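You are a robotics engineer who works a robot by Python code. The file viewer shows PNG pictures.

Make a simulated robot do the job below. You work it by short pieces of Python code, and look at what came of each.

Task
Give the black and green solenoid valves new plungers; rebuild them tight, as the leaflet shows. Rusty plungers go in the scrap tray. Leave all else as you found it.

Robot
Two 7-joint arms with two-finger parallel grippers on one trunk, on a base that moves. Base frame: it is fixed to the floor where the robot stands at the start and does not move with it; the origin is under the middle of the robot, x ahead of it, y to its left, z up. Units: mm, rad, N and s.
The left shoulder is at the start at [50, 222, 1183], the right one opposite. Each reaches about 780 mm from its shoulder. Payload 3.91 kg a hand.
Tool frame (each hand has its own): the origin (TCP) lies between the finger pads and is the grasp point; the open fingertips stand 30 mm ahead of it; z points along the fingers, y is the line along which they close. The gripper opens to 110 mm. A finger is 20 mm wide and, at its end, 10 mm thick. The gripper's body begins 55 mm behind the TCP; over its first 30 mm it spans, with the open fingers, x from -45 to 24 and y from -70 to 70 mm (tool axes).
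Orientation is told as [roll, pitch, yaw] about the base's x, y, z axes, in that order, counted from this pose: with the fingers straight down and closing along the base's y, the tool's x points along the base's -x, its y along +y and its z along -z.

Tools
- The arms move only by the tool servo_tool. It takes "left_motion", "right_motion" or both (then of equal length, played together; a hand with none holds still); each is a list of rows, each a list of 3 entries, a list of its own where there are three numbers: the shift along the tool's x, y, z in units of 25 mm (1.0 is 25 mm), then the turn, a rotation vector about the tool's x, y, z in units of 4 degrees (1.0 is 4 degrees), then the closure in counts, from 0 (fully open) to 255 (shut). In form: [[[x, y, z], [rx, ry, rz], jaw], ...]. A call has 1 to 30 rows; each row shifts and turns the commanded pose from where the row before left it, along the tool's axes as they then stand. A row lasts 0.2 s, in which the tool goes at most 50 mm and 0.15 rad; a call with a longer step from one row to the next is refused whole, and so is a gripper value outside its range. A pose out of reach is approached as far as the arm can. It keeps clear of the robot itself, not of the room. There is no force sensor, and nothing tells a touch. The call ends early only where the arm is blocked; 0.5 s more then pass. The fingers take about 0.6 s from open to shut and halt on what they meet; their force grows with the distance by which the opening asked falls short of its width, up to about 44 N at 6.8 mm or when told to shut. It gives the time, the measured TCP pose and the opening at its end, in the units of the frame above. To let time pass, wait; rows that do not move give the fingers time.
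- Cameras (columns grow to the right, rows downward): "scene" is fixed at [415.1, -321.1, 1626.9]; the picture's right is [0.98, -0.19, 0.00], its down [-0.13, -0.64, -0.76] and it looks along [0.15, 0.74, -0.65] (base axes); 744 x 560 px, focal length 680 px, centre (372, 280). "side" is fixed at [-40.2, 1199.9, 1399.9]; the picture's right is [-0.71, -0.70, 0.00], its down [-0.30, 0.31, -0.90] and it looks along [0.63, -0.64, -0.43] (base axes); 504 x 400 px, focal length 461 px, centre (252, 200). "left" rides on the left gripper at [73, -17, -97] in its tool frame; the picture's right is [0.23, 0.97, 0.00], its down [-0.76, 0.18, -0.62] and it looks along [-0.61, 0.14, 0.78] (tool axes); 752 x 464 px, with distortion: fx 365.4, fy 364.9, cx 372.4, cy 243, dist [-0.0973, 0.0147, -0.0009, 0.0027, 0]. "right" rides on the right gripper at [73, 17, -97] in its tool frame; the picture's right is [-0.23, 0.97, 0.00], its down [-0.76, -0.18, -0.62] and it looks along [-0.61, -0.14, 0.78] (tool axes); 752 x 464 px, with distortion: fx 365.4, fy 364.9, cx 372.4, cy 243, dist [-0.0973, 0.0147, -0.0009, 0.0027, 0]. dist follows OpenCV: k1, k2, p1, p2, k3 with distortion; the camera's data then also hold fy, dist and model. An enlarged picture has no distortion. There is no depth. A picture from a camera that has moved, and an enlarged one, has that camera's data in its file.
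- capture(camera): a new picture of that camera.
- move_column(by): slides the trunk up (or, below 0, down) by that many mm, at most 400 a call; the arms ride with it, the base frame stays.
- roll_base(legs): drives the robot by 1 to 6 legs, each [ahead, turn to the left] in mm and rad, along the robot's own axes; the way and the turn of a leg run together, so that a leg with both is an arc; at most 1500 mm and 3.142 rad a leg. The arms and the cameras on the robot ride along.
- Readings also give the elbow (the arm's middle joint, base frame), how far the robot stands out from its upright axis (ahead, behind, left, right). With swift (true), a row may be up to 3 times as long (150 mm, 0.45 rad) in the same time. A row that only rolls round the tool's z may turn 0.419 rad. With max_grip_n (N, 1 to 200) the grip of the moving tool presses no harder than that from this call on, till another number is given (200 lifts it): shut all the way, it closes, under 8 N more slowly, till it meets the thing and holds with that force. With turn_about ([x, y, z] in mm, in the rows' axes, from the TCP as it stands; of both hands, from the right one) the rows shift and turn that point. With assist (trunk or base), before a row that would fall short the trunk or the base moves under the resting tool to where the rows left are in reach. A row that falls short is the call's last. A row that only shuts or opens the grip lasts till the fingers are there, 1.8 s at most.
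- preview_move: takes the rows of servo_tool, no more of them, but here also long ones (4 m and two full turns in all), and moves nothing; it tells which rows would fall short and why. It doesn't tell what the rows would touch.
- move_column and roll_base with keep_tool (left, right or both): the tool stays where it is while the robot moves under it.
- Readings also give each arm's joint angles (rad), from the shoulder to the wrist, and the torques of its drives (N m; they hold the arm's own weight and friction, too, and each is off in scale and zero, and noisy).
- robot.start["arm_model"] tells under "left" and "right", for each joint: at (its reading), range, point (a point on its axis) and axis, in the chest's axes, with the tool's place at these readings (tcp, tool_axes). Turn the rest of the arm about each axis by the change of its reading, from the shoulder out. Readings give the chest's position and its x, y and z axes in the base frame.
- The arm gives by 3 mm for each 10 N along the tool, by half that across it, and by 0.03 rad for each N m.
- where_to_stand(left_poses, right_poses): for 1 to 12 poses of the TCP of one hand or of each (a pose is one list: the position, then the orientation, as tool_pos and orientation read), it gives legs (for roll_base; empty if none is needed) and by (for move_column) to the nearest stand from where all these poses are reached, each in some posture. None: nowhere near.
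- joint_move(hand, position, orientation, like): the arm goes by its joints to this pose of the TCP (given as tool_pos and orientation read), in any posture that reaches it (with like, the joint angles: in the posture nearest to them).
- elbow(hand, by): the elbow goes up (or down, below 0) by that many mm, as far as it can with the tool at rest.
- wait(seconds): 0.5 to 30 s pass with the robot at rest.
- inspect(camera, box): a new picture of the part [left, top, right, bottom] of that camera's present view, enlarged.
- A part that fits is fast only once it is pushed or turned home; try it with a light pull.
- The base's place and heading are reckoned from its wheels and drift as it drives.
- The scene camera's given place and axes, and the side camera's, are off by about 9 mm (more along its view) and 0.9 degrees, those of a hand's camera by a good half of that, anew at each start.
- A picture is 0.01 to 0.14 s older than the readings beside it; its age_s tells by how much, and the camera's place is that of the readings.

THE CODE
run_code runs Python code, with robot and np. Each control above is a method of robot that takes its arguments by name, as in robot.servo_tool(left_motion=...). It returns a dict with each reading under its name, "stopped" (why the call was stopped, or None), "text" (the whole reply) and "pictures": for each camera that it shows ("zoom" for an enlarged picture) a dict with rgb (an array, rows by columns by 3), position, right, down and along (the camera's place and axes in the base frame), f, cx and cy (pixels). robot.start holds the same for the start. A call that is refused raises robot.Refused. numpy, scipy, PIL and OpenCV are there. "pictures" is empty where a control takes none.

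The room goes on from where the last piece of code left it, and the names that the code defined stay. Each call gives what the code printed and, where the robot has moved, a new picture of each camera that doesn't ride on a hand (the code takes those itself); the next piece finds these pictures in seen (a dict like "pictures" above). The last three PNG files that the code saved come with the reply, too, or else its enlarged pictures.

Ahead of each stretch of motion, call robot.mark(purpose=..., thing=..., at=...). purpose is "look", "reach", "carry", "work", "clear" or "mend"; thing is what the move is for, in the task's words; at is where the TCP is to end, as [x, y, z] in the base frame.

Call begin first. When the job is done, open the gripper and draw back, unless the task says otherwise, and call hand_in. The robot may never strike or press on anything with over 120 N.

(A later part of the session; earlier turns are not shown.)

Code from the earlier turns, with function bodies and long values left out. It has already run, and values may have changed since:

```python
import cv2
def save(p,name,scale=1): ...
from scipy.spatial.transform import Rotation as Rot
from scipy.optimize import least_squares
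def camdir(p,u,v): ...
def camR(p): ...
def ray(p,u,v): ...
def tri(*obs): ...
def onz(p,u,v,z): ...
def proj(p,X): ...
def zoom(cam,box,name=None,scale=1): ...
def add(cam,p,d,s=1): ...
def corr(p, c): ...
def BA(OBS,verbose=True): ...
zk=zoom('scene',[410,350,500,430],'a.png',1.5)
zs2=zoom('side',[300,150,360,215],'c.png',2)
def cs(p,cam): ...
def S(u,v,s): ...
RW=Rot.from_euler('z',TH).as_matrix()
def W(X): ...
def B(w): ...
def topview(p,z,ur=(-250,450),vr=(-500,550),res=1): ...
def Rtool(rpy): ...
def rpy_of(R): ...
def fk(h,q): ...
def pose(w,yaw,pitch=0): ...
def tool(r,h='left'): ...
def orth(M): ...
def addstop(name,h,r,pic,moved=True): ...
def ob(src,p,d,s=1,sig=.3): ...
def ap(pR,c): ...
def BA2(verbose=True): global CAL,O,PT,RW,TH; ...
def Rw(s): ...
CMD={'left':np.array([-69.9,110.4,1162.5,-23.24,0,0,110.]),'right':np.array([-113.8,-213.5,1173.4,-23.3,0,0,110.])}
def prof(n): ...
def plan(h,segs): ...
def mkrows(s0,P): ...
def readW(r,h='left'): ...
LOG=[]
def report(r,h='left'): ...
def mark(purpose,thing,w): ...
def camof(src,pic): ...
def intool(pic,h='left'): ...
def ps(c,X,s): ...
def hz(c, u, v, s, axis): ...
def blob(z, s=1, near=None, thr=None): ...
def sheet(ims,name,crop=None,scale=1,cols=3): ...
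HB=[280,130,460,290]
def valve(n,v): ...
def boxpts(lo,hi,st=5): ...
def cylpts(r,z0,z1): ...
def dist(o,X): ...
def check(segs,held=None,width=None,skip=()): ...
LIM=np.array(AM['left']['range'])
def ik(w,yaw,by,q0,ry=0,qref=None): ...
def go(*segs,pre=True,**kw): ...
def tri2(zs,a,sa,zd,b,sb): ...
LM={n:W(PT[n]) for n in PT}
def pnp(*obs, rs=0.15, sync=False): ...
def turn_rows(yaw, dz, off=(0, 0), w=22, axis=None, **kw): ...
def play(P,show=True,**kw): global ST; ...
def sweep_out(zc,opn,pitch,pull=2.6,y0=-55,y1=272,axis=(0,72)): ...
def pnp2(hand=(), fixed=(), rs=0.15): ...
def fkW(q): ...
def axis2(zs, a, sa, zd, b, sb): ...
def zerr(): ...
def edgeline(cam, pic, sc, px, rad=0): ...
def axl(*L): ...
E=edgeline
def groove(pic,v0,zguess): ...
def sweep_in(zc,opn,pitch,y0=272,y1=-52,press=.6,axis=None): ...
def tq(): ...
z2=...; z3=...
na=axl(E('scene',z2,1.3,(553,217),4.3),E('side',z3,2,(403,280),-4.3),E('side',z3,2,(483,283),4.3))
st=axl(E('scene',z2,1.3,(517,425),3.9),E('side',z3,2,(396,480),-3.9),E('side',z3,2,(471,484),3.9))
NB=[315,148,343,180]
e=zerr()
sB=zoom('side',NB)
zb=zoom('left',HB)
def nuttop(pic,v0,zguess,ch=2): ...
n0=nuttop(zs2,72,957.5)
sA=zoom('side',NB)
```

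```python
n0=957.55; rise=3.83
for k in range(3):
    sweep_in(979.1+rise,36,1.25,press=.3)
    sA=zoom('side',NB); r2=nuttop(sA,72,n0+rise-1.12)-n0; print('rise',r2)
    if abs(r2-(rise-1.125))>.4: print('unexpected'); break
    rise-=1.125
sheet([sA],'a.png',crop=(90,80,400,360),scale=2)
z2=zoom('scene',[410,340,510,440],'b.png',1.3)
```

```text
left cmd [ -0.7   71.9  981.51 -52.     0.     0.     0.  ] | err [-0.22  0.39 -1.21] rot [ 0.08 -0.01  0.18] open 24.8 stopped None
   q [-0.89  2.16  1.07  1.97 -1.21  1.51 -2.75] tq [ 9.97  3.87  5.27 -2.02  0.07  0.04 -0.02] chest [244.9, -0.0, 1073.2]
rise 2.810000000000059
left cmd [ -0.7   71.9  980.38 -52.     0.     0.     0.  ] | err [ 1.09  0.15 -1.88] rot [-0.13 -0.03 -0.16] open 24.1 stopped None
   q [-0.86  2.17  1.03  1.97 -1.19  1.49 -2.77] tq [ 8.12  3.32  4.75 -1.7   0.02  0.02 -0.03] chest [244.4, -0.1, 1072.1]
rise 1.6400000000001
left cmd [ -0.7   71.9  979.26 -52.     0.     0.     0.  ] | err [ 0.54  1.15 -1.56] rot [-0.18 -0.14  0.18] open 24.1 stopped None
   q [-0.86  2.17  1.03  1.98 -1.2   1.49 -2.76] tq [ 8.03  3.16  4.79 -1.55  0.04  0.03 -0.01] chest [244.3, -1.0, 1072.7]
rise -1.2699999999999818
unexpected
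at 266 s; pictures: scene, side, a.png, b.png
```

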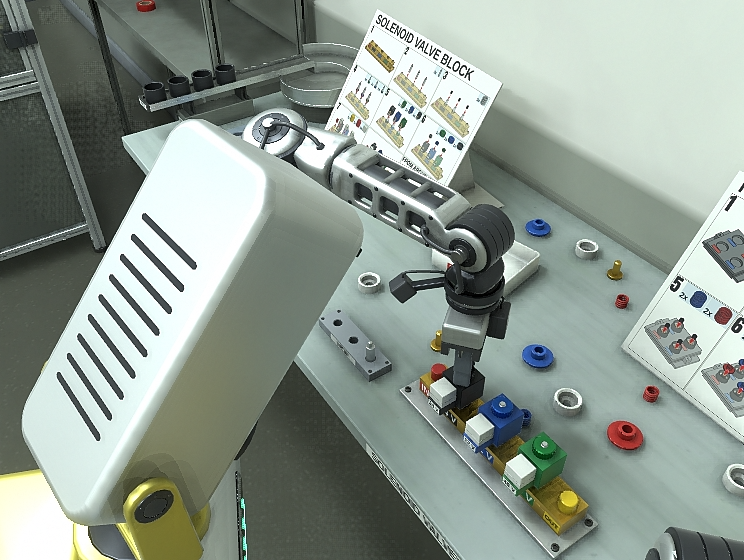

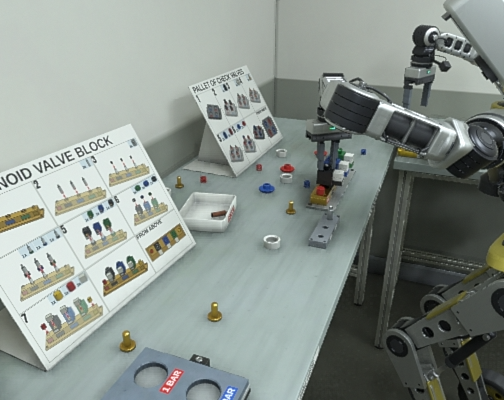

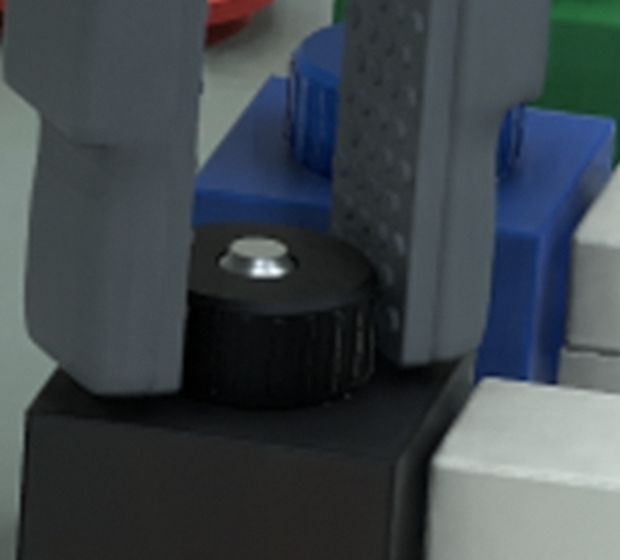

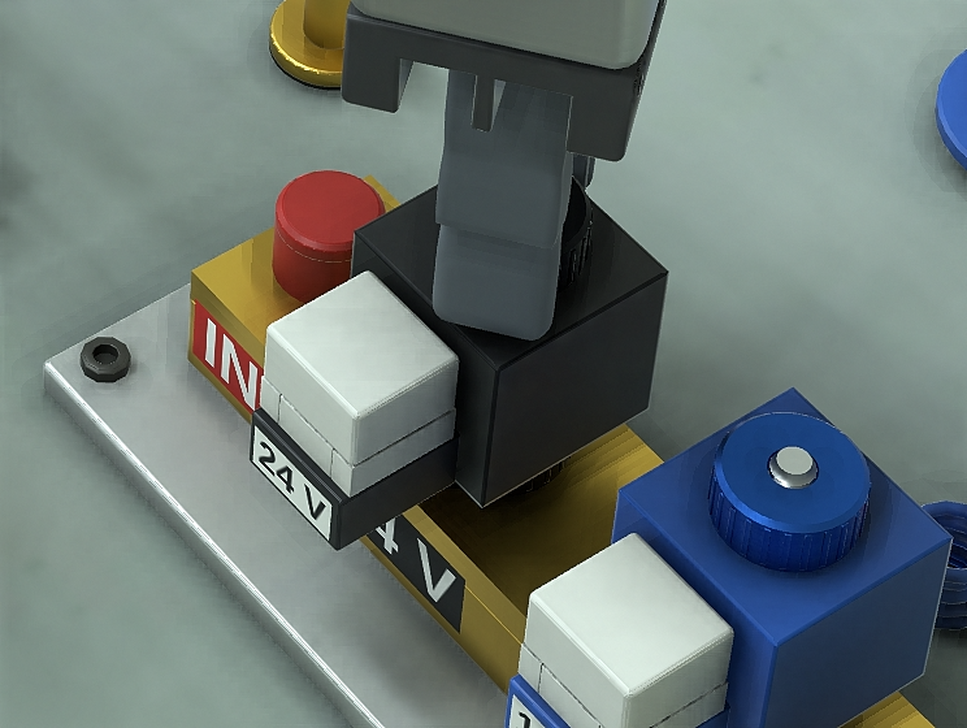

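```python
go(dict(op=36,z=979.3,n=2),dict(yaw=112,w=23),dict(op=0,n=1),show=False)
H_=[zoom('left',HB)]; tq()
go(dict(dyaw=-105,dz=-.5,w=20),show=False); tq(); H_.append(zoom('left',HB))
for k in range(6):
    go(dict(dyaw=-9,n=1),show=False); t=tq(); H_.append(zoom('left',HB))
    if t<-.45: break
sheet(H_,'a.png',crop=(260,60,480,300),scale=1.3,cols=4)
z2=zoom('scene',[410,340,510,440],'b.png',1.3)
```

```text
yaw 112.0 tq7 0.02 lag 0.05 open 24.8 z (-1.5, -0.97) tq56 [0.05, 0.01]
yaw 7.0 tq7 -0.01 lag 0.14 open 24.8 z (-1.3, -1.63) tq56 [0.22, 0.12]
yaw -2.0 tq7 -0.03 lag 0.03 open 24.8 z (-1.4, -1.35) tq56 [0.05, 0.09]
yaw -11.0 tq7 -0.04 lag 0.09 open 24.8 z (-1.4, -1.38) tq56 [0.07, 0.02]
yaw -20.0 tq7 -0.03 lag -0.25 open 24.8 z (-1.4, -2.16) tq56 [0.0, 0.03]
yaw -29.0 tq7 -0.06 lag 0.15 open 24.8 z (-1.4, -1.49) tq56 [-0.04, 0.07]
yaw -38.0 tq7 -0.06 lag 0.33 open 24.8 z (-1.4, -0.84) tq56 [-0.15, 0.09]
yaw -47.0 tq7 -0.31 lag 0.57 open 24.8 z (-1.5, -0.69) tq56 [-0.11, 0.05]
at 275 s; pictures: scene, side, a.png, b.png
```

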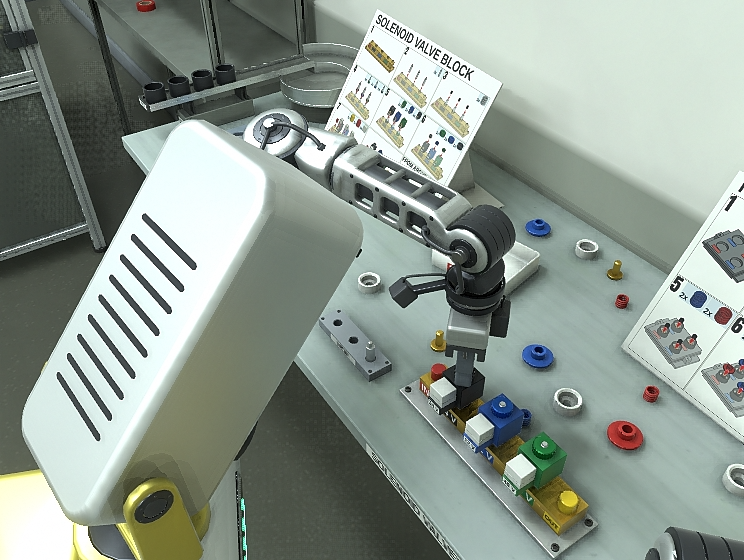

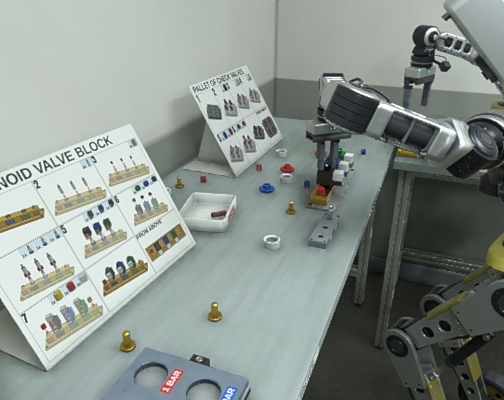

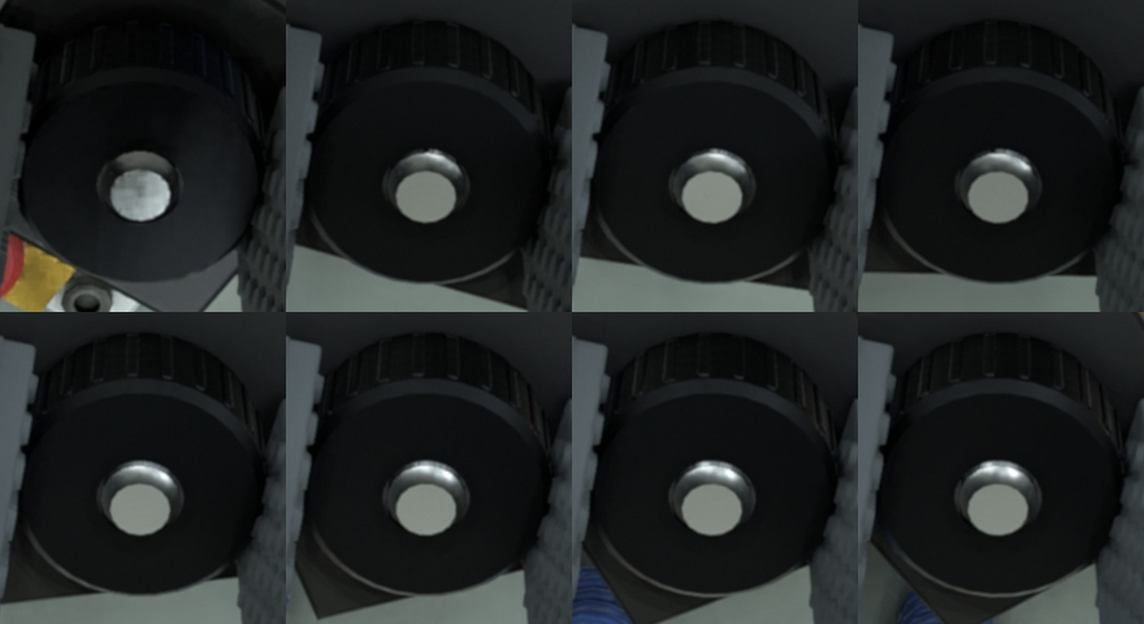

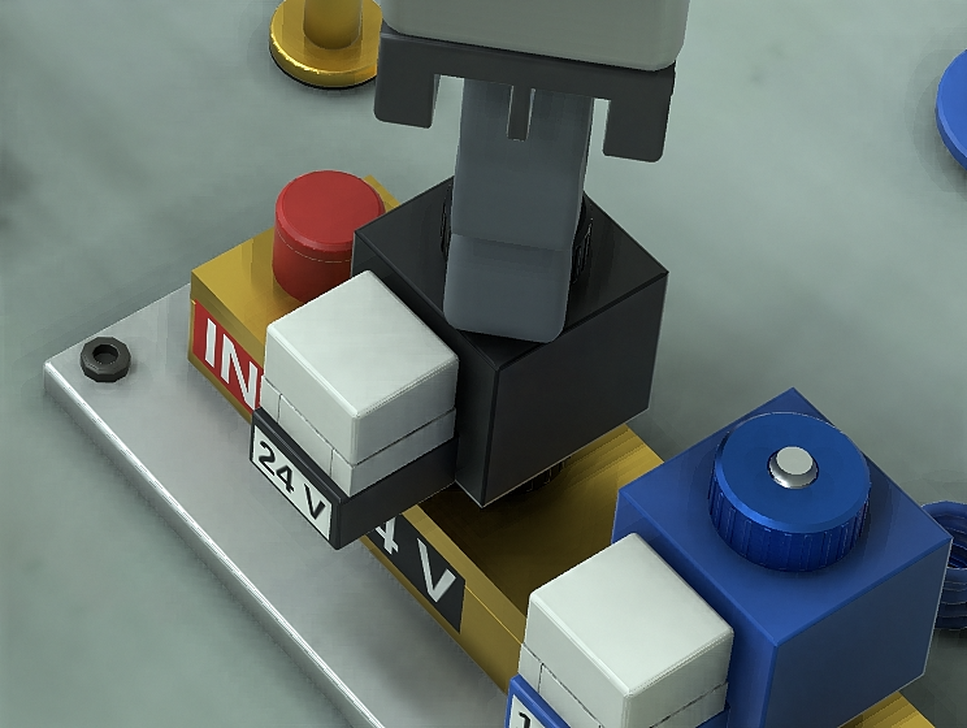

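```python
H_=H_[-1:]
for k in range(2):
    go(dict(dyaw=-4.5,n=1),show=False); t=tq(); H_.append(zoom('left',HB))
    if t<-.52: break
sheet(H_,'a.png',crop=(260,60,480,300),scale=1.8,cols=3)
z2=zoom('scene',[410,340,510,440],'b.png',1.3)
```

```text
yaw -51.5 tq7 -0.26 lag 0.54 open 24.7 z (-1.5, -0.3) tq56 [-0.07, 0.05]
yaw -56.0 tq7 -0.17 lag 0.51 open 24.4 z (-1.6, -0.76) tq56 [-0.03, 0.0]
at 277 s; pictures: scene, side, a.png, b.png
```

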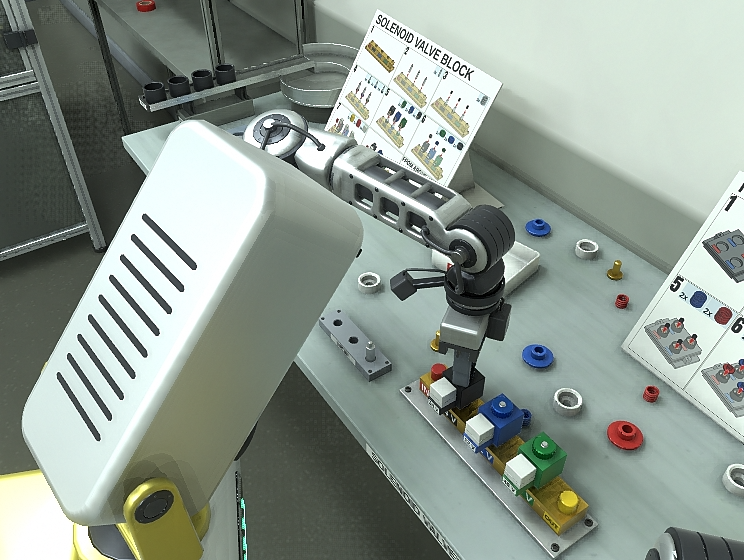

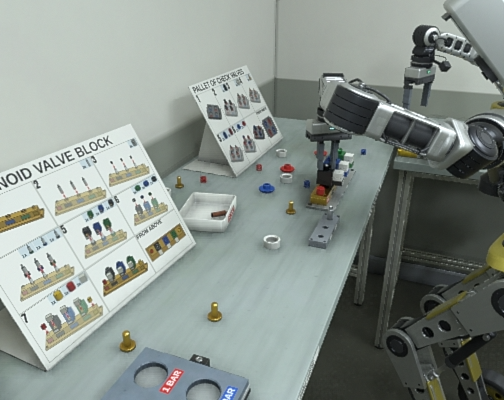

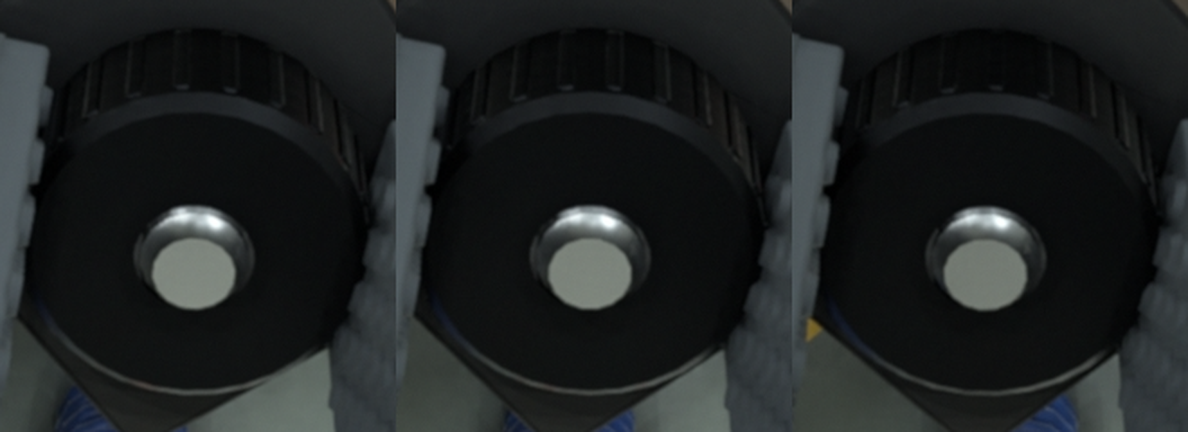

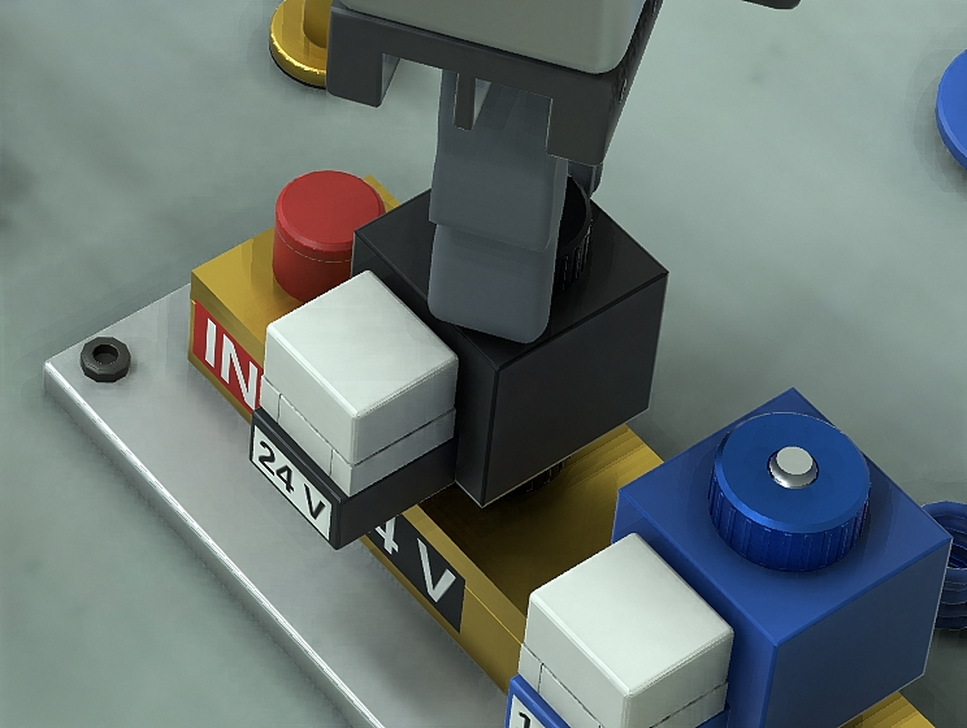

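```python
def ikb(w,yaw,base,by=-110,q0=q0,ry=0):
    Rb=Rot.from_euler('z',base[2]).as_matrix(); s=np.array([*w,yaw,0,ry,0]); Rt=Rb.T@RW@Rw(s); pt=Rb.T@(B(w)-np.array([base[0],base[1],1183.4+by]))
    def f(q):
        p,R,_=fk('left',q); mid=LIM.mean(1); half=(LIM[:,1]-LIM[:,0])/2
        return np.r_[(p-pt),200*Rot.from_matrix(R@Rt.T).as_rotvec(),.3*(((q-mid)/half)**6)[:6]]
    s=least_squares(f,np.clip(q0,LIM[:,0]+.01,LIM[:,1]-.01),bounds=(LIM[:,0],LIM[:,1])); q=s.x
    return q,np.linalg.norm(s.fun[:6]),np.minimum(q-LIM[:,0],LIM[:,1]-q)[:6].min()
TG={'g':(0,-72,925),'gup':(0,-72,1015),'nut':(-92,-125,893),'coil':(-72,-72,902),'tube':(-94,-10,893),'sprF':(-95,40,893),'sprB':(80,-60,893),'sprB2':(80,100,893),'n1':(-50,218,914),'n1up':(-50,218,990),'tray':(240,270,915)}
for ah,a in [(0,-.3),(0,-.4),(-30,-.4),(-30,-.5)]:
    base=(245.5+ah*np.sinc(a/np.pi),ah*(1-np.cos(a))/a,a); print(ah,a)
    for n,w in TG.items():
        q,e,m=ikb(w,110,base); print('   %6s'%n,q,'err %.1f margin %.2f'%(e,m),'yawmin %.0f'%(110-np.degrees(q[6]+3.0)))
zb_=zoom('side',[370,230,504,400],'a.png',1.6)
```

```text
0 -0.3
        g [-0.77  2.29  0.71  2.01 -1.18  1.21  0.34] err 0.0 margin 0.28 yawmin -82
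      gup [-0.65  2.27  0.86  1.91 -1.04  1.46  0.29] err 0.0 margin 0.29 yawmin -79
      nut [-1.    2.49  0.95  2.13 -1.29  1.15  0.75] err 0.0 margin 0.08 yawmin -105
     coil [-0.82  2.33  0.77  2.24 -1.28  1.13  0.63] err 0.0 margin 0.24 yawmin -98
     tube [-0.62  2.16  0.56  2.46 -1.37  1.11  0.66] err 0.0 margin 0.05 yawmin -100
     sprF [-0.33  1.99  0.26  2.51 -1.37  1.2   0.51] err 10.0 margin 0.00 yawmin -91
     sprB [-0.85  2.31  0.59  1.75 -1.14  1.13  0.07] err 0.0 margin 0.25 yawmin -66
    sprB2 [-0.12  1.95 -0.12  1.96 -1.29  1.21 -0.18] err 0.0 margin 0.55 yawmin -52
       n1 [ 1.27  2.27 -1.28  2.42 -1.4   1.47 -0.34] err 0.0 margin 0.09 yawmin -42
     n1up [ 1.18  2.3  -0.93  2.35 -1.15  1.63 -0.37] err 0.0 margin 0.17 yawmin -40
     tray [-0.53  1.99 -0.04  0.98 -0.92  1.31 -1.08] err 0.0 margin 0.58 yawmin 0
0 -0.4
        g [-0.61  2.16  0.55  2.1  -1.21  1.22  0.38] err 0.0 margin 0.40 yawmin -83
      gup [-0.45  2.18  0.66  2.   -1.03  1.46  0.31] err 0.0 margin 0.39 yawmin -80
      nut [-0.89  2.38  0.82  2.22 -1.3   1.11  0.8 ] err 0.0 margin 0.18 yawmin -108
     coil [-0.68  2.21  0.62  2.32 -1.3   1.13  0.67] err 0.0 margin 0.19 yawmin -100
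     tube [-0.4   2.08  0.32  2.51 -1.37  1.13  0.66] err 5.2 margin 0.00 yawmin -99
     sprF [ 0.26  1.67 -0.25  2.51 -1.42  1.52  0.49] err 24.3 margin 0.00 yawmin -90
     sprB [-0.69  2.18  0.43  1.84 -1.19  1.13  0.1 ] err 0.0 margin 0.39 yawmin -67
    sprB2 [ 0.33  1.97 -0.58  2.02 -1.31  1.21 -0.19] err 0.0 margin 0.49 yawmin -51
       n1 [ 1.49  2.44 -1.4   2.44 -1.44  1.6  -0.41] err 0.0 margin 0.07 yawmin -39
     n1up [ 1.39  2.42 -1.05  2.36 -1.18  1.75 -0.4 ] err 0.0 margin 0.15 yawmin -39
     tray [-0.17  1.97 -0.47  1.04 -0.87  1.27 -1.12] err 0.0 margin 0.59 yawmin 2
-30 -0.4
        g [-0.68  2.21  0.59  1.97 -1.18  1.22  0.3 ] err 0.0 margin 0.35 yawmin -79
      gup [-0.55  2.21  0.71  1.88 -1.04  1.46  0.25] err 0.0 margin 0.35 yawmin -76
      nut [-0.92  2.4   0.82  2.11 -1.27  1.12  0.7 ] err 0.0 margin 0.16 yawmin -102
     coil [-0.72  2.24  0.64  2.21 -1.27  1.13  0.59] err 0.0 margin 0.30 yawmin -96
     tube [-0.49  2.06  0.4   2.43 -1.38  1.16  0.62] err 0.0 margin 0.08 yawmin -97
     sprF [ 0.01  1.63  0.01  2.51 -1.5   1.54  0.52] err 3.0 margin 0.00 yawmin -92
     sprB [-0.78  2.24  0.47  1.7  -1.12  1.13  0.02] err 0.0 margin 0.32 yawmin -63
    sprB2 [ 0.08  1.96 -0.35  1.91 -1.28  1.21 -0.21] err 0.0 margin 0.60 yawmin -50
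       n1 [ 1.35  2.32 -1.34  2.38 -1.42  1.51 -0.35] err 0.0 margin 0.13 yawmin -42
     n1up [ 1.25  2.34 -1.    2.3  -1.18  1.67 -0.37] err 0.0 margin 0.21 yawmin -41
     tray [-0.46  1.95 -0.17  0.88 -0.87  1.33 -1.14] err 0.0 margin 0.62 yawmin 3
-30 -0.5
        g [-0.49  2.08  0.41  2.06 -1.22  1.25  0.34] err 0.0 margin 0.45 yawmin -81
      gup [-0.31  2.14  0.47  1.96 -1.04  1.46  0.27] err 0.0 margin 0.43 yawmin -77
      nut [-0.79  2.3   0.69  2.2  -1.29  1.1   0.74] err 0.0 margin 0.27 yawmin -104
     coil [-0.56  2.12  0.47  2.29 -1.31  1.16  0.63] err 0.0 margin 0.22 yawmin -98
     tube [-0.16  1.96  0.07  2.51 -1.41  1.21  0.63] err 0.0 margin 0.01 yawmin -98
     sprF [ 0.41  1.94 -0.52  2.51 -1.37  1.27  0.42] err 16.4 margin 0.00 yawmin -86
     sprB [-0.59  2.1   0.31  1.79 -1.19  1.16  0.06] err 0.0 margin 0.47 yawmin -65
    sprB2 [ 0.52  1.99 -0.79  1.97 -1.31  1.23 -0.23] err 0.0 margin 0.54 yawmin -49
       n1 [ 1.54  2.49 -1.43  2.39 -1.46  1.64 -0.41] err 0.0 margin 0.07 yawmin -38
     n1up [ 1.45  2.46 -1.09  2.32 -1.22  1.8  -0.4 ] err 0.0 margin 0.10 yawmin -39
     tray [-0.62  1.46  0.94  0.94 -1.83  1.77 -1.05] err 0.0 margin 0.24 yawmin -1
at 277 s; pictures: a.png
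```

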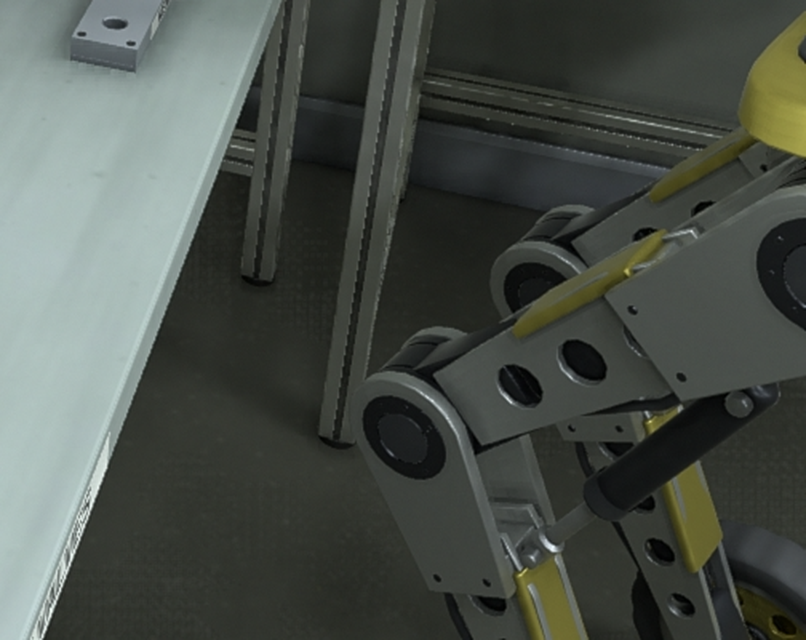

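```python
mark('clear','nut of the black solenoid valve',(0,72,1012))
go(dict(op=42,n=1),dict(z=1012,n=4),show=False)
valve('k',72)
zkk=zoom('scene',[410,350,500,430])
mark('reach','nut of the green solenoid valve',(0,-72,979))
ST=robot.roll_base(legs=[[0,-.315]]); print(ST['text'])
p,R=readW(ST); print(p,np.degrees(rpy_of(R)))
z1=zoom('left',[230,20,520,260],'a.png',1.5)
zk2=zoom('scene',[410,350,500,430]); sheet([zk,zk2],'b.png',crop=(180,40,620,440),scale=1.3)
z3=zoom('side',[310,120,365,180],'c.png',2)
z2=zoom('scene',[495,390,595,490])
```

```text
time: 279.7
left_tool_pos: [695.0, 112.1, 1010.1]
left_orientation: [0.0, -0.002, -0.894]
left_opening: 41.3
left_joint angles: [-0.813, 2.182, 1.07, 1.93, -1.141, 1.566, -2.854]
left_joint torques: [9.77, 3.45, 5.09, -1.99, -0.06, 0.02, 0.0]
left_elbow: [568.1, 371.8, 1192.5]
right_tool_pos: [542.1, -297.3, 1063.3]
right_orientation: [0.001, -0.002, -0.322]
right_opening: 110.1
right_joint angles: [2.039, 0.831, -1.52, 1.89, -1.136, 1.836, -2.014]
right_joint torques: [9.3, -1.56, 6.46, -2.33, 0.06, 0.0, 0.06]
right_elbow: [339.3, -482.3, 1171.7]
trunk travel left (down, up): [-314.0, 168.0]
robot x, y, heading: [242.6, -0.1, -0.318]
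stands out: [443.0, 293.0, 527.0, 490.0]
chest position: [244.8, -0.3, 1072.2]
chest axes: [[0.9493, -0.3145, 0.0001], [0.3145, 0.9493, -0.0003], [0.0, 0.0003, 1.0]]
[   0.04  -74.47 1010.1 ] [  0.    -0.11 -74.34]
at 280 s; pictures: scene, side, a.png, b.png, c.png
```

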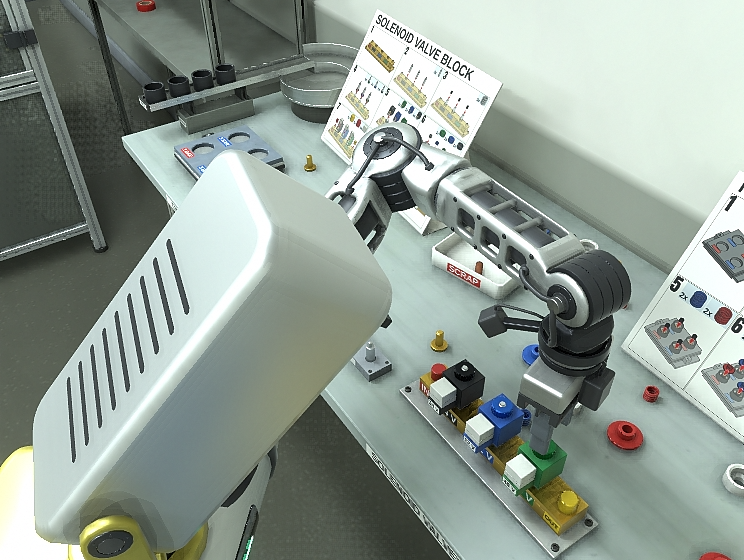

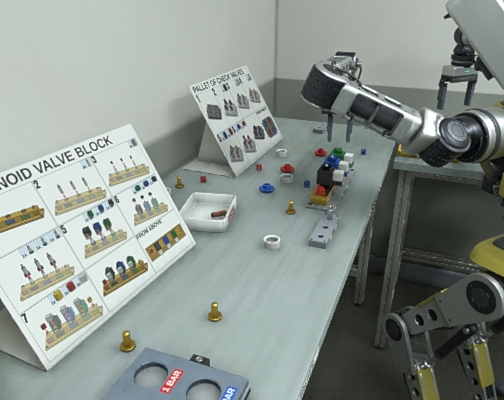

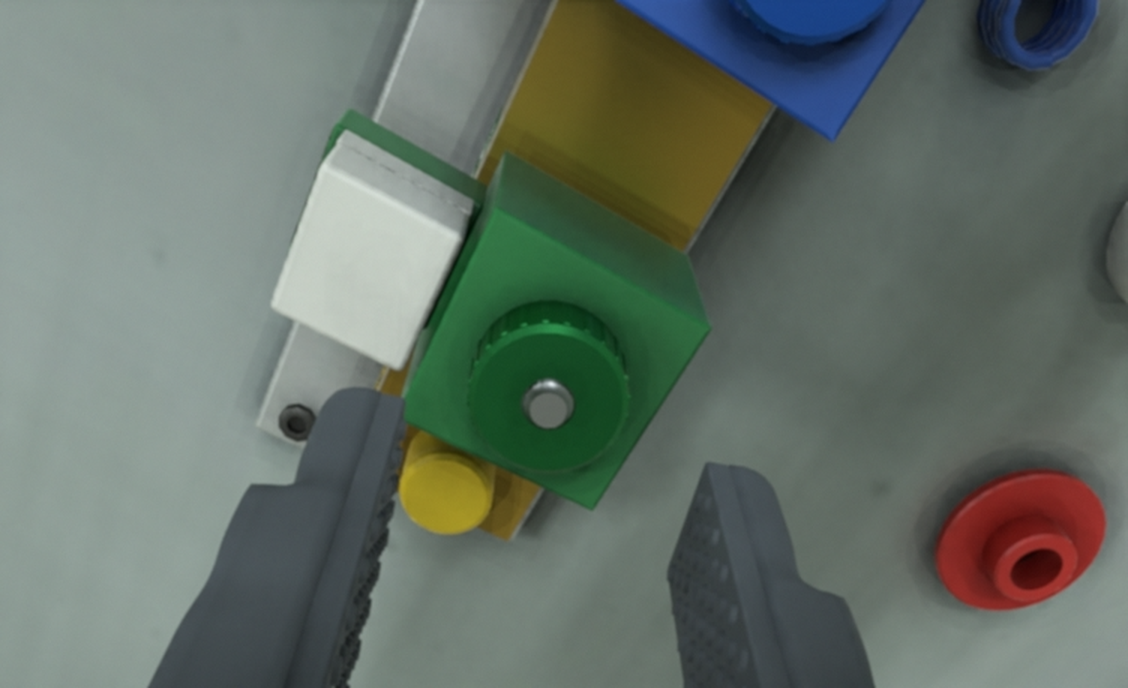

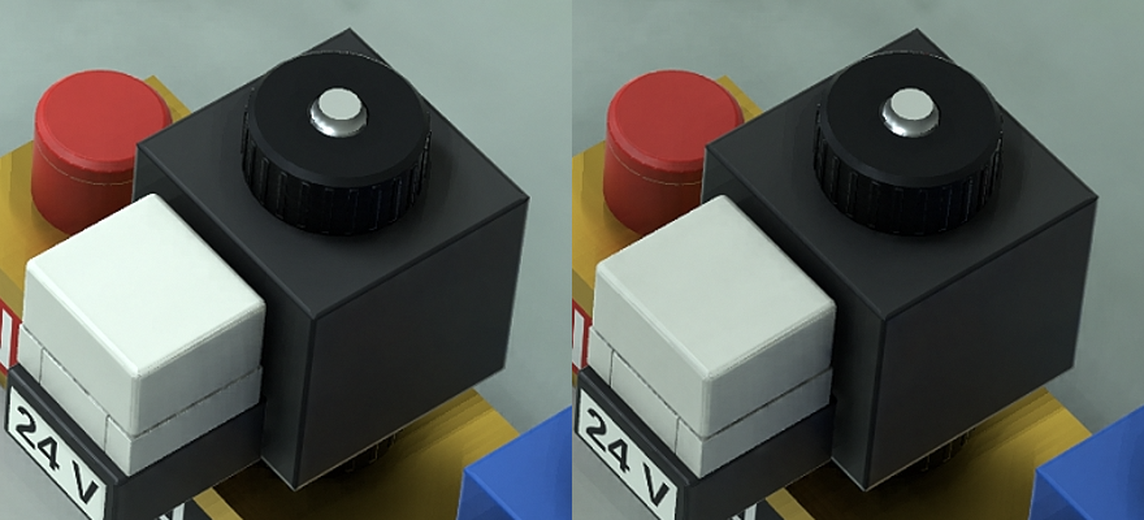

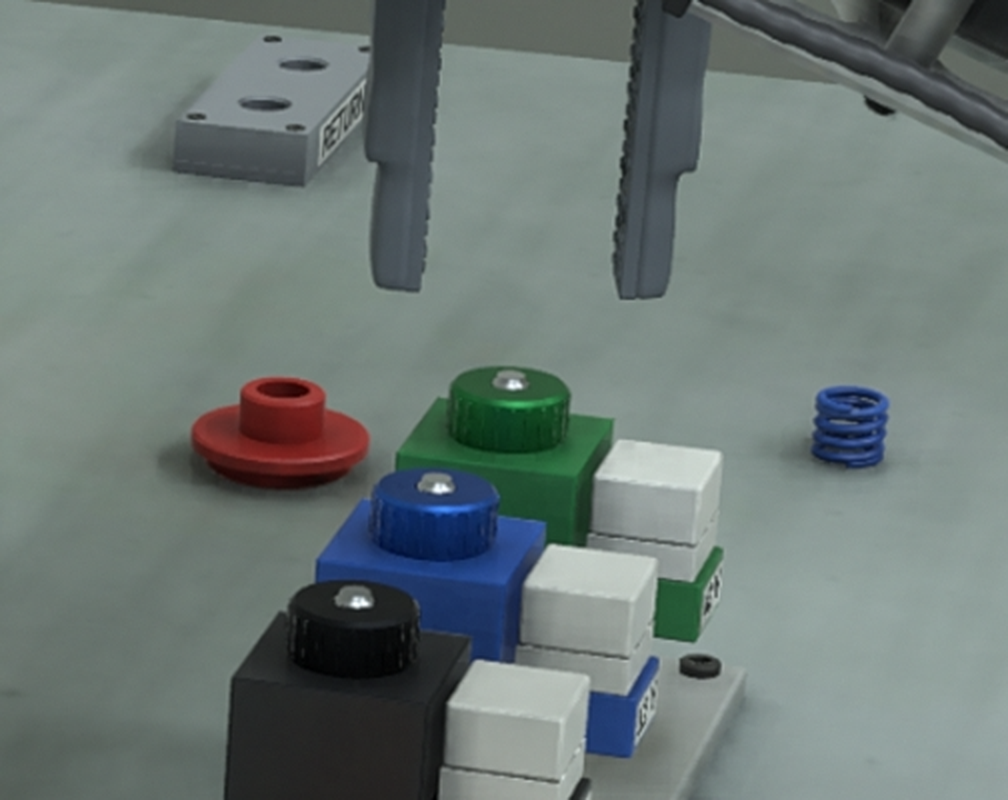

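```python
CMD['left'][:4]=[0,-74.5,1011,-74.3]
print(readW(ST)[0]); report(ST)
save(z1,'a.png',1.5); save(z3,'b.png',2)
s=pnp2(hand=[(z1,1.5,{'gS':(547,409),'s3':(296,423),'yel':(446,493),(-20,-52,945.5):(492,208),(20,-52,945.5):(712,328),(20,-92,945.5):(592,510),(20,-20,945.5):(834,140)})])
```

```text
[   0.04  -74.47 1010.1 ]
left cmd [   0.   -74.5 1011.   -74.3    0.     0.    42. ] | err [ 0.04  0.03 -0.9 ] rot [-0.11 -0.03 -0.04] open 41.3 stopped None
   q [-0.81  2.18  1.07  1.93 -1.14  1.57 -2.85] tq [ 9.77  3.45  5.09 -1.99 -0.06  0.02  0.  ] chest [244.8, -0.3, 1072.2]
true [   1.18  -74.43 1010.35  -74.38    0.07   -0.28] off [ 1.18  0.07 -0.65 -0.08  0.07 -0.28] res [0.2  0.45 1.01 0.51 0.24 0.1  0.23]
at 280 s; pictures: a.png, b.png
```

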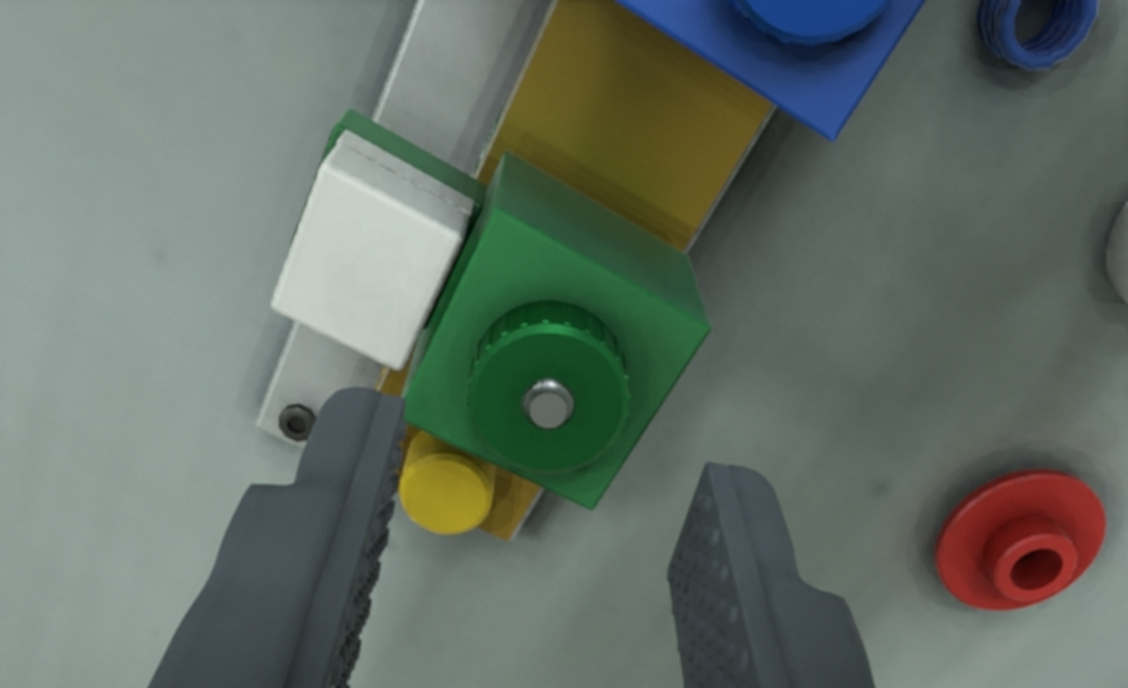

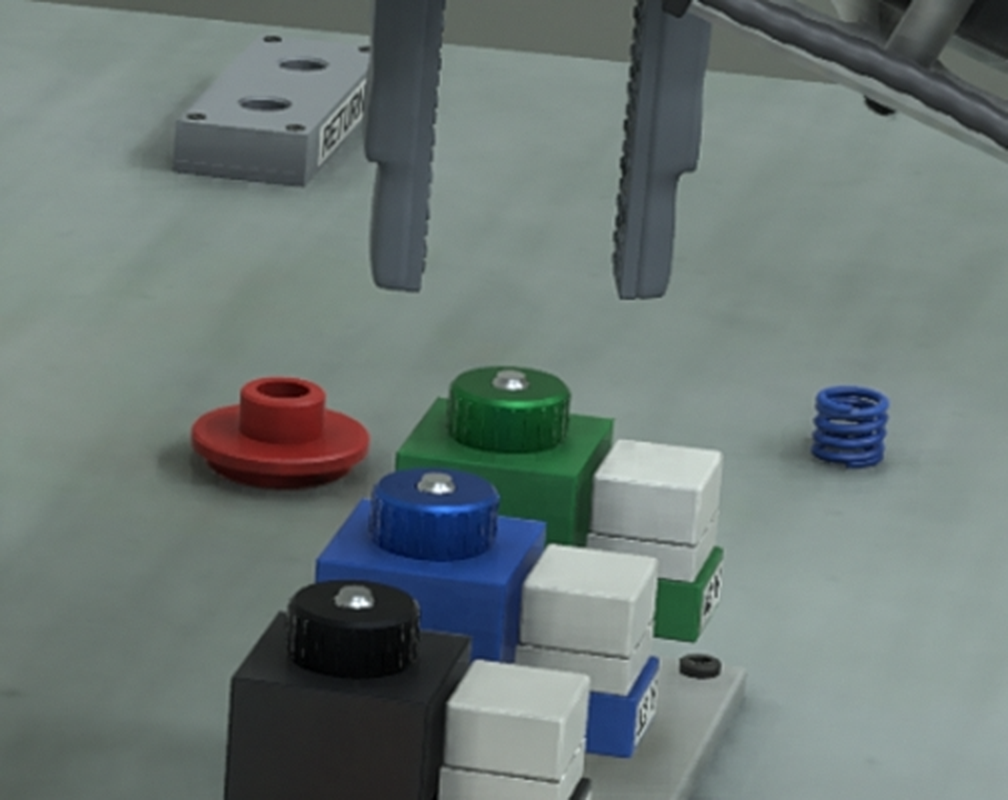

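```python
c=camof('side',z3); R=Rw(s); fg=CAL['fg']; op=ST['left_opening']
for k in [(1,1),(1,-1),(-1,1),(-1,-1)]:
    print(k,ps(c,s[:3]+R@np.array([k[0]*fg[0],k[1]*(op/2+fg[1]),fg[2]]),2))
for n in ['gS','bS','kS']: print(n,ps(c,LM[n],2))
s=pnp2(hand=[(z1,1.5,{'gS':(547,409),'s3':(296,423),(-20,-52,945.5):(492,208),(20,-52,945.5):(712,328),(20,-92,945.5):(592,510),(20,-20,945.5):(834,140)})],fixed=[('side',z3,2,{(1,1):(420,291),(1,-1):(620,298)})])
zs=zoom('scene',[470,360,610,520],'a.png',1.5)
```

```text
(1, 1) [418.34 291.14]
(1, -1) [617.72 297.76]
(-1, 1) [414.46 263.06]
(-1, -1) [611.23 269.51]
gS [510.19 376.19]
bS [437.06 478.18]
kS [355.19 591.3 ]
true [   1.15  -74.53 1010.17  -74.34    0.13   -0.15] off [ 1.15 -0.03 -0.83 -0.04  0.13 -0.15] res [0.17 0.17 0.44 0.16 0.09 0.3  0.38 0.49]
at 280 s; pictures: a.png
```

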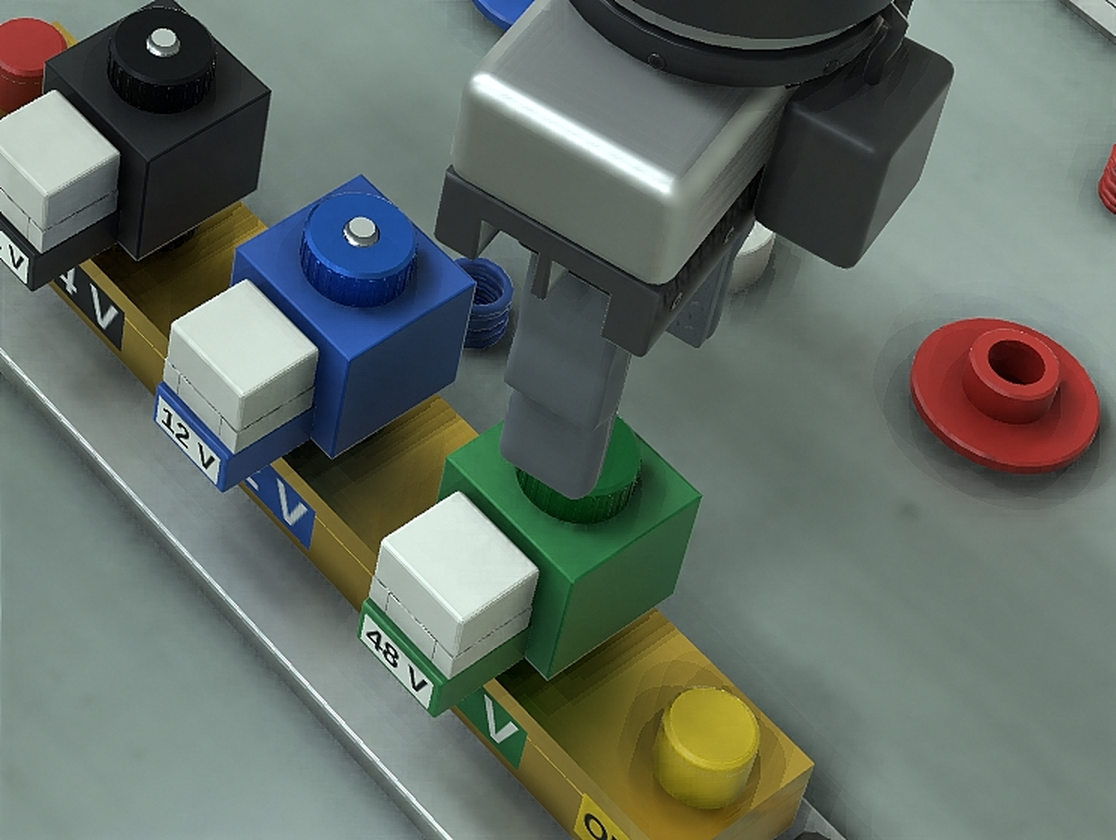

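```python
for l in LOG[-14:]: print(l[1],np.round(l[2]-l[1][:3],2),np.round(l[3],2),l[4],l[6][6])
print(ST['text'])
print(HIST if 'HIST' in globals() else '')
```

```text
[ -0.3  72.5 989.    0.    0.    0.    0. ] [ 1.12 -0.2  -0.4 ] [ 0.   -0.17  0.15] 39.6 0.02
[ -1.   71.6 977.    0.    0.    0.    0. ] [ 0.61  1.44 -2.7 ] [ 0.   -0.17  0.15] 39.6 0.06
[ -1.   71.6 946.9   0.    0.    0.    0. ] [ 0.69  0.86 -0.4 ] [ 0.   -0.17  0.15] 39.6 -0.02
[-92.3  30.3 915.  175.    0.    0.   40. ] [ 1.4   1.35 -0.5 ] [ 0.07  0.17 -0.15] 40.5 0.01
[-93.55  31.17 893.99 175.     0.     0.    34.  ] [ 0.62  0.58 -1.59] [0.03 0.34 0.25] 34.5 0.06
[-92.55  30.77 893.99 175.     0.     0.     0.  ] [ 0.79  0.92 -1.39] [0.03 0.34 0.25] 24.8 0.03
[ -0.8  71.8 996.  272.    0.    0.    0. ] [ 1.67  1.13 -1.7 ] [ 0.   -0.06  0.08] 24.8 -0.01
[ -1.35  71.95 988.5  272.     0.     0.     0.  ] [-0.33  0.34 -2.1 ] [ 0.07 -0.4  -0.03] 24.8 0.06
[ -1.35  71.95 982.6  272.     0.     0.     0.  ] [ 1.57 -0.04  0.9 ] [-0.04 -0.4  -0.03] 24.8 0.0
[ -0.7  71.9 981.5 -52.    0.    0.    0. ] [-0.59  1.31  1.3 ] [ 0.12 -0.34  0.12] 24.8 -0.03
[ -0.7   71.9  981.51 -52.     0.     0.     0.  ] [-0.22  0.39 -1.21] [ 0.08 -0.01  0.18] 24.8 -0.02
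[ -0.7   71.9  980.38 -52.     0.     0.     0.  ] [ 1.09  0.15 -1.88] [-0.13 -0.03 -0.16] 24.1 -0.03
[ -0.7   71.9  979.26 -52.     0.     0.     0.  ] [ 0.54  1.15 -1.56] [-0.18 -0.14  0.18] 24.1 -0.01
[   0.   -74.5 1011.   -74.3    0.     0.    42. ] [ 0.04  0.03 -0.9 ] [-0.11 -0.03 -0.04] 41.3 0.0
time: 279.7
left_tool_pos: [695.0, 112.1, 1010.1]
left_orientation: [0.0, -0.002, -0.894]
left_opening: 41.3
left_joint angles: [-0.813, 2.182, 1.07, 1.93, -1.141, 1.566, -2.854]
left_joint torques: [9.77, 3.45, 5.09, -1.99, -0.06, 0.02, 0.0]
left_elbow: [568.1, 371.8, 1192.5]
right_tool_pos: [542.1, -297.3, 1063.3]
right_orientation: [0.001, -0.002, -0.322]
right_opening: 110.1
right_joint angles: [2.039, 0.831, -1.52, 1.89, -1.136, 1.836, -2.014]
right_joint torques: [9.3, -1.56, 6.46, -2.33, 0.06, 0.0, 0.06]
right_elbow: [339.3, -482.3, 1171.7]
trunk travel left (down, up): [-314.0, 168.0]
robot x, y, heading: [242.6, -0.1, -0.318]
stands out: [443.0, 293.0, 527.0, 490.0]
chest position: [244.8, -0.3, 1072.2]
chest axes: [[0.9493, -0.3145, 0.0001], [0.3145, 0.9493, -0.0003], [0.0, 0.0003, 1.0]]
at 280 s; pictures: none, as the robot has not moved
```

```python
CMD['left'][:4]=[1.1,-74.5,1010.7,-74.3]
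CAL['dr'][:2]+=(RW@np.array([1.1,0,0]))[:2]
GA=(0,-72)
print(LIM[6])
segs=[dict(uv=GA,n=3),dict(z=978.6,op=38,n=4,ov=2)]
check(segs)
mark('reach','nut of the green solenoid valve',(0,-72,978.6))
go(*segs,max_grip_n=200)
g1=zoom('left',[240,100,500,320],'a.png',1.2); g2=zoom('side',[310,125,375,185],'b.png',1.3)
print(robot.preview_move(left_motion=mkrows(CMD['left'],plan('left',[dict(yaw=252,w=23)])))['text'])
```

```text
[-3.  3.]
rows 5 max step 13.1 0.0 near: {('fing', 'gnut'): 5.6, ('fing', 'gcoil'): 3.1, ('fing', 'gplug'): 4.6}
left cmd [  0.  -72.  978.6 -74.3   0.    0.   38. ] | err [ 0.97 -1.09 -1.5 ] rot [ 0.03 -0.11 -0.15] open 38.4 stopped None
   q [-0.85  2.16  1.02  1.98 -1.2   1.49 -2.83] tq [ 9.31  3.61  5.17 -1.88 -0.05 -0.01  0.06] chest [244.8, -0.6, 1072.2]
every row is in reach
at 281 s; pictures: scene, side, a.png, b.png
```

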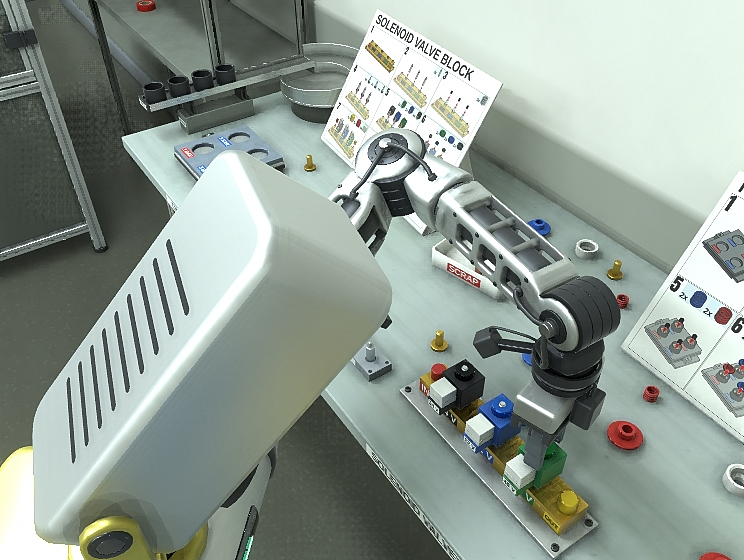

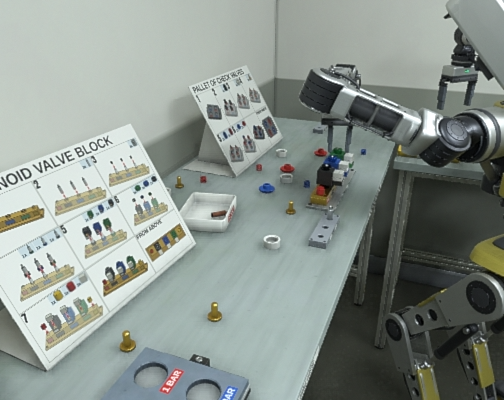

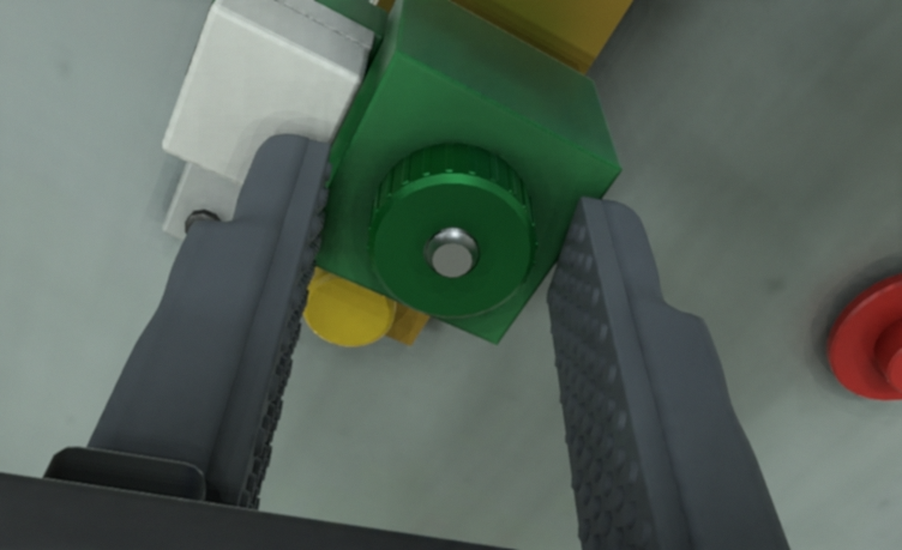

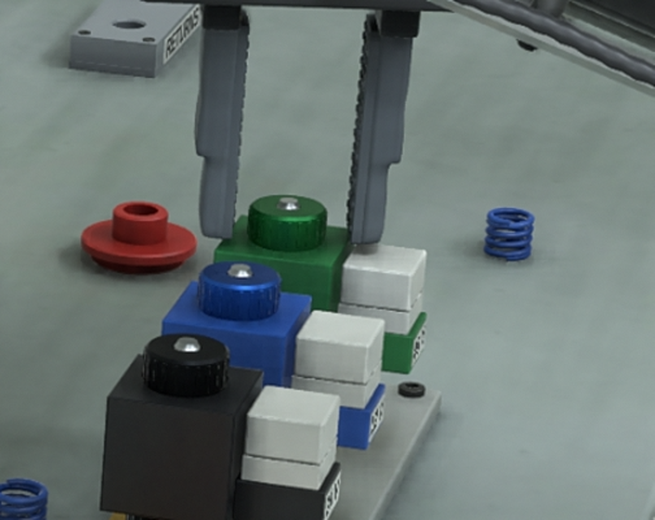

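```python
s=pnp2(hand=[(g1,1.2,{'gS':(452,259),(20,-52,945.5):(621,169),(20,-92,945.5):(498,344)})],fixed=[('side',g2,1.3,{(1,1):(234,237),(1,-1):(354,243)})])
c=intool(g1); o,d=ray(c,*S(452,259,1.2)); 
for zt in (18,19,20): print(zt,o+d*(zt-o[2])/d[2])
```

```text
true [ -1.25 -72.37 979.13 -74.47   0.13  -0.01] off [-1.25 -0.37  0.53 -0.17  0.13 -0.01] res [0.3  0.26 0.07 0.74 0.96]
18 [ 1.17  0.88 18.  ]
19 [ 0.55  1.   19.  ]
20 [-0.06  1.13 20.  ]
at 281 s; pictures: none, as the robot has not moved
```

```python
CMD['left'][0]-=.8; CMD['left'][1]-=.2
CAL['dr'][:2]+=(RW@np.array([-1.1,0,0]))[:2]
mark('work','nut of the green solenoid valve',(0,-72,979.7))
go(dict(uv=GA,op=0,n=1)); print(zerr())
ga=zoom('left',HB)
go(dict(yaw=252,dz=1.25*326/360,w=23)); tq()
gb=zoom('left',HB); sheet([ga,gb],'a.png',cols=2); g2=zoom('side',[310,125,375,185],'b.png',1.3)
```

```text
left cmd [  0.  -72.  978.6 -74.3   0.    0.    0. ] | err [-0.02 -1.58 -1.8 ] rot [-0.01 -0.18 -0.1 ] open 24.0 stopped None
   q [-0.85  2.16  1.02  1.98 -1.2   1.49 -2.83] tq [ 9.18  4.24  5.19 -1.53  0.66 -0.07 -0.02] chest [245.0, -0.5, 1072.2]
(-1.8, 0.37)
left cmd [  0.   -72.   979.73 252.     0.     0.     0.  ] | err [-0.73 -0.19 -1.73] rot [-0.25 -0.22 -0.14] open 24.0 stopped None
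   q [-0.48  2.42  0.5   1.98 -0.93  1.18  2.68] tq [10.4   4.58  4.42 -3.78 -0.09 -0.07  0.1 ] chest [245.0, -0.5, 1072.3]
yaw 252.0 tq7 0.1 lag -0.14 open 24.0 z (-1.73, 0.43) tq56 [-0.09, -0.07]
at 286 s; pictures: scene, side, a.png, b.png
```

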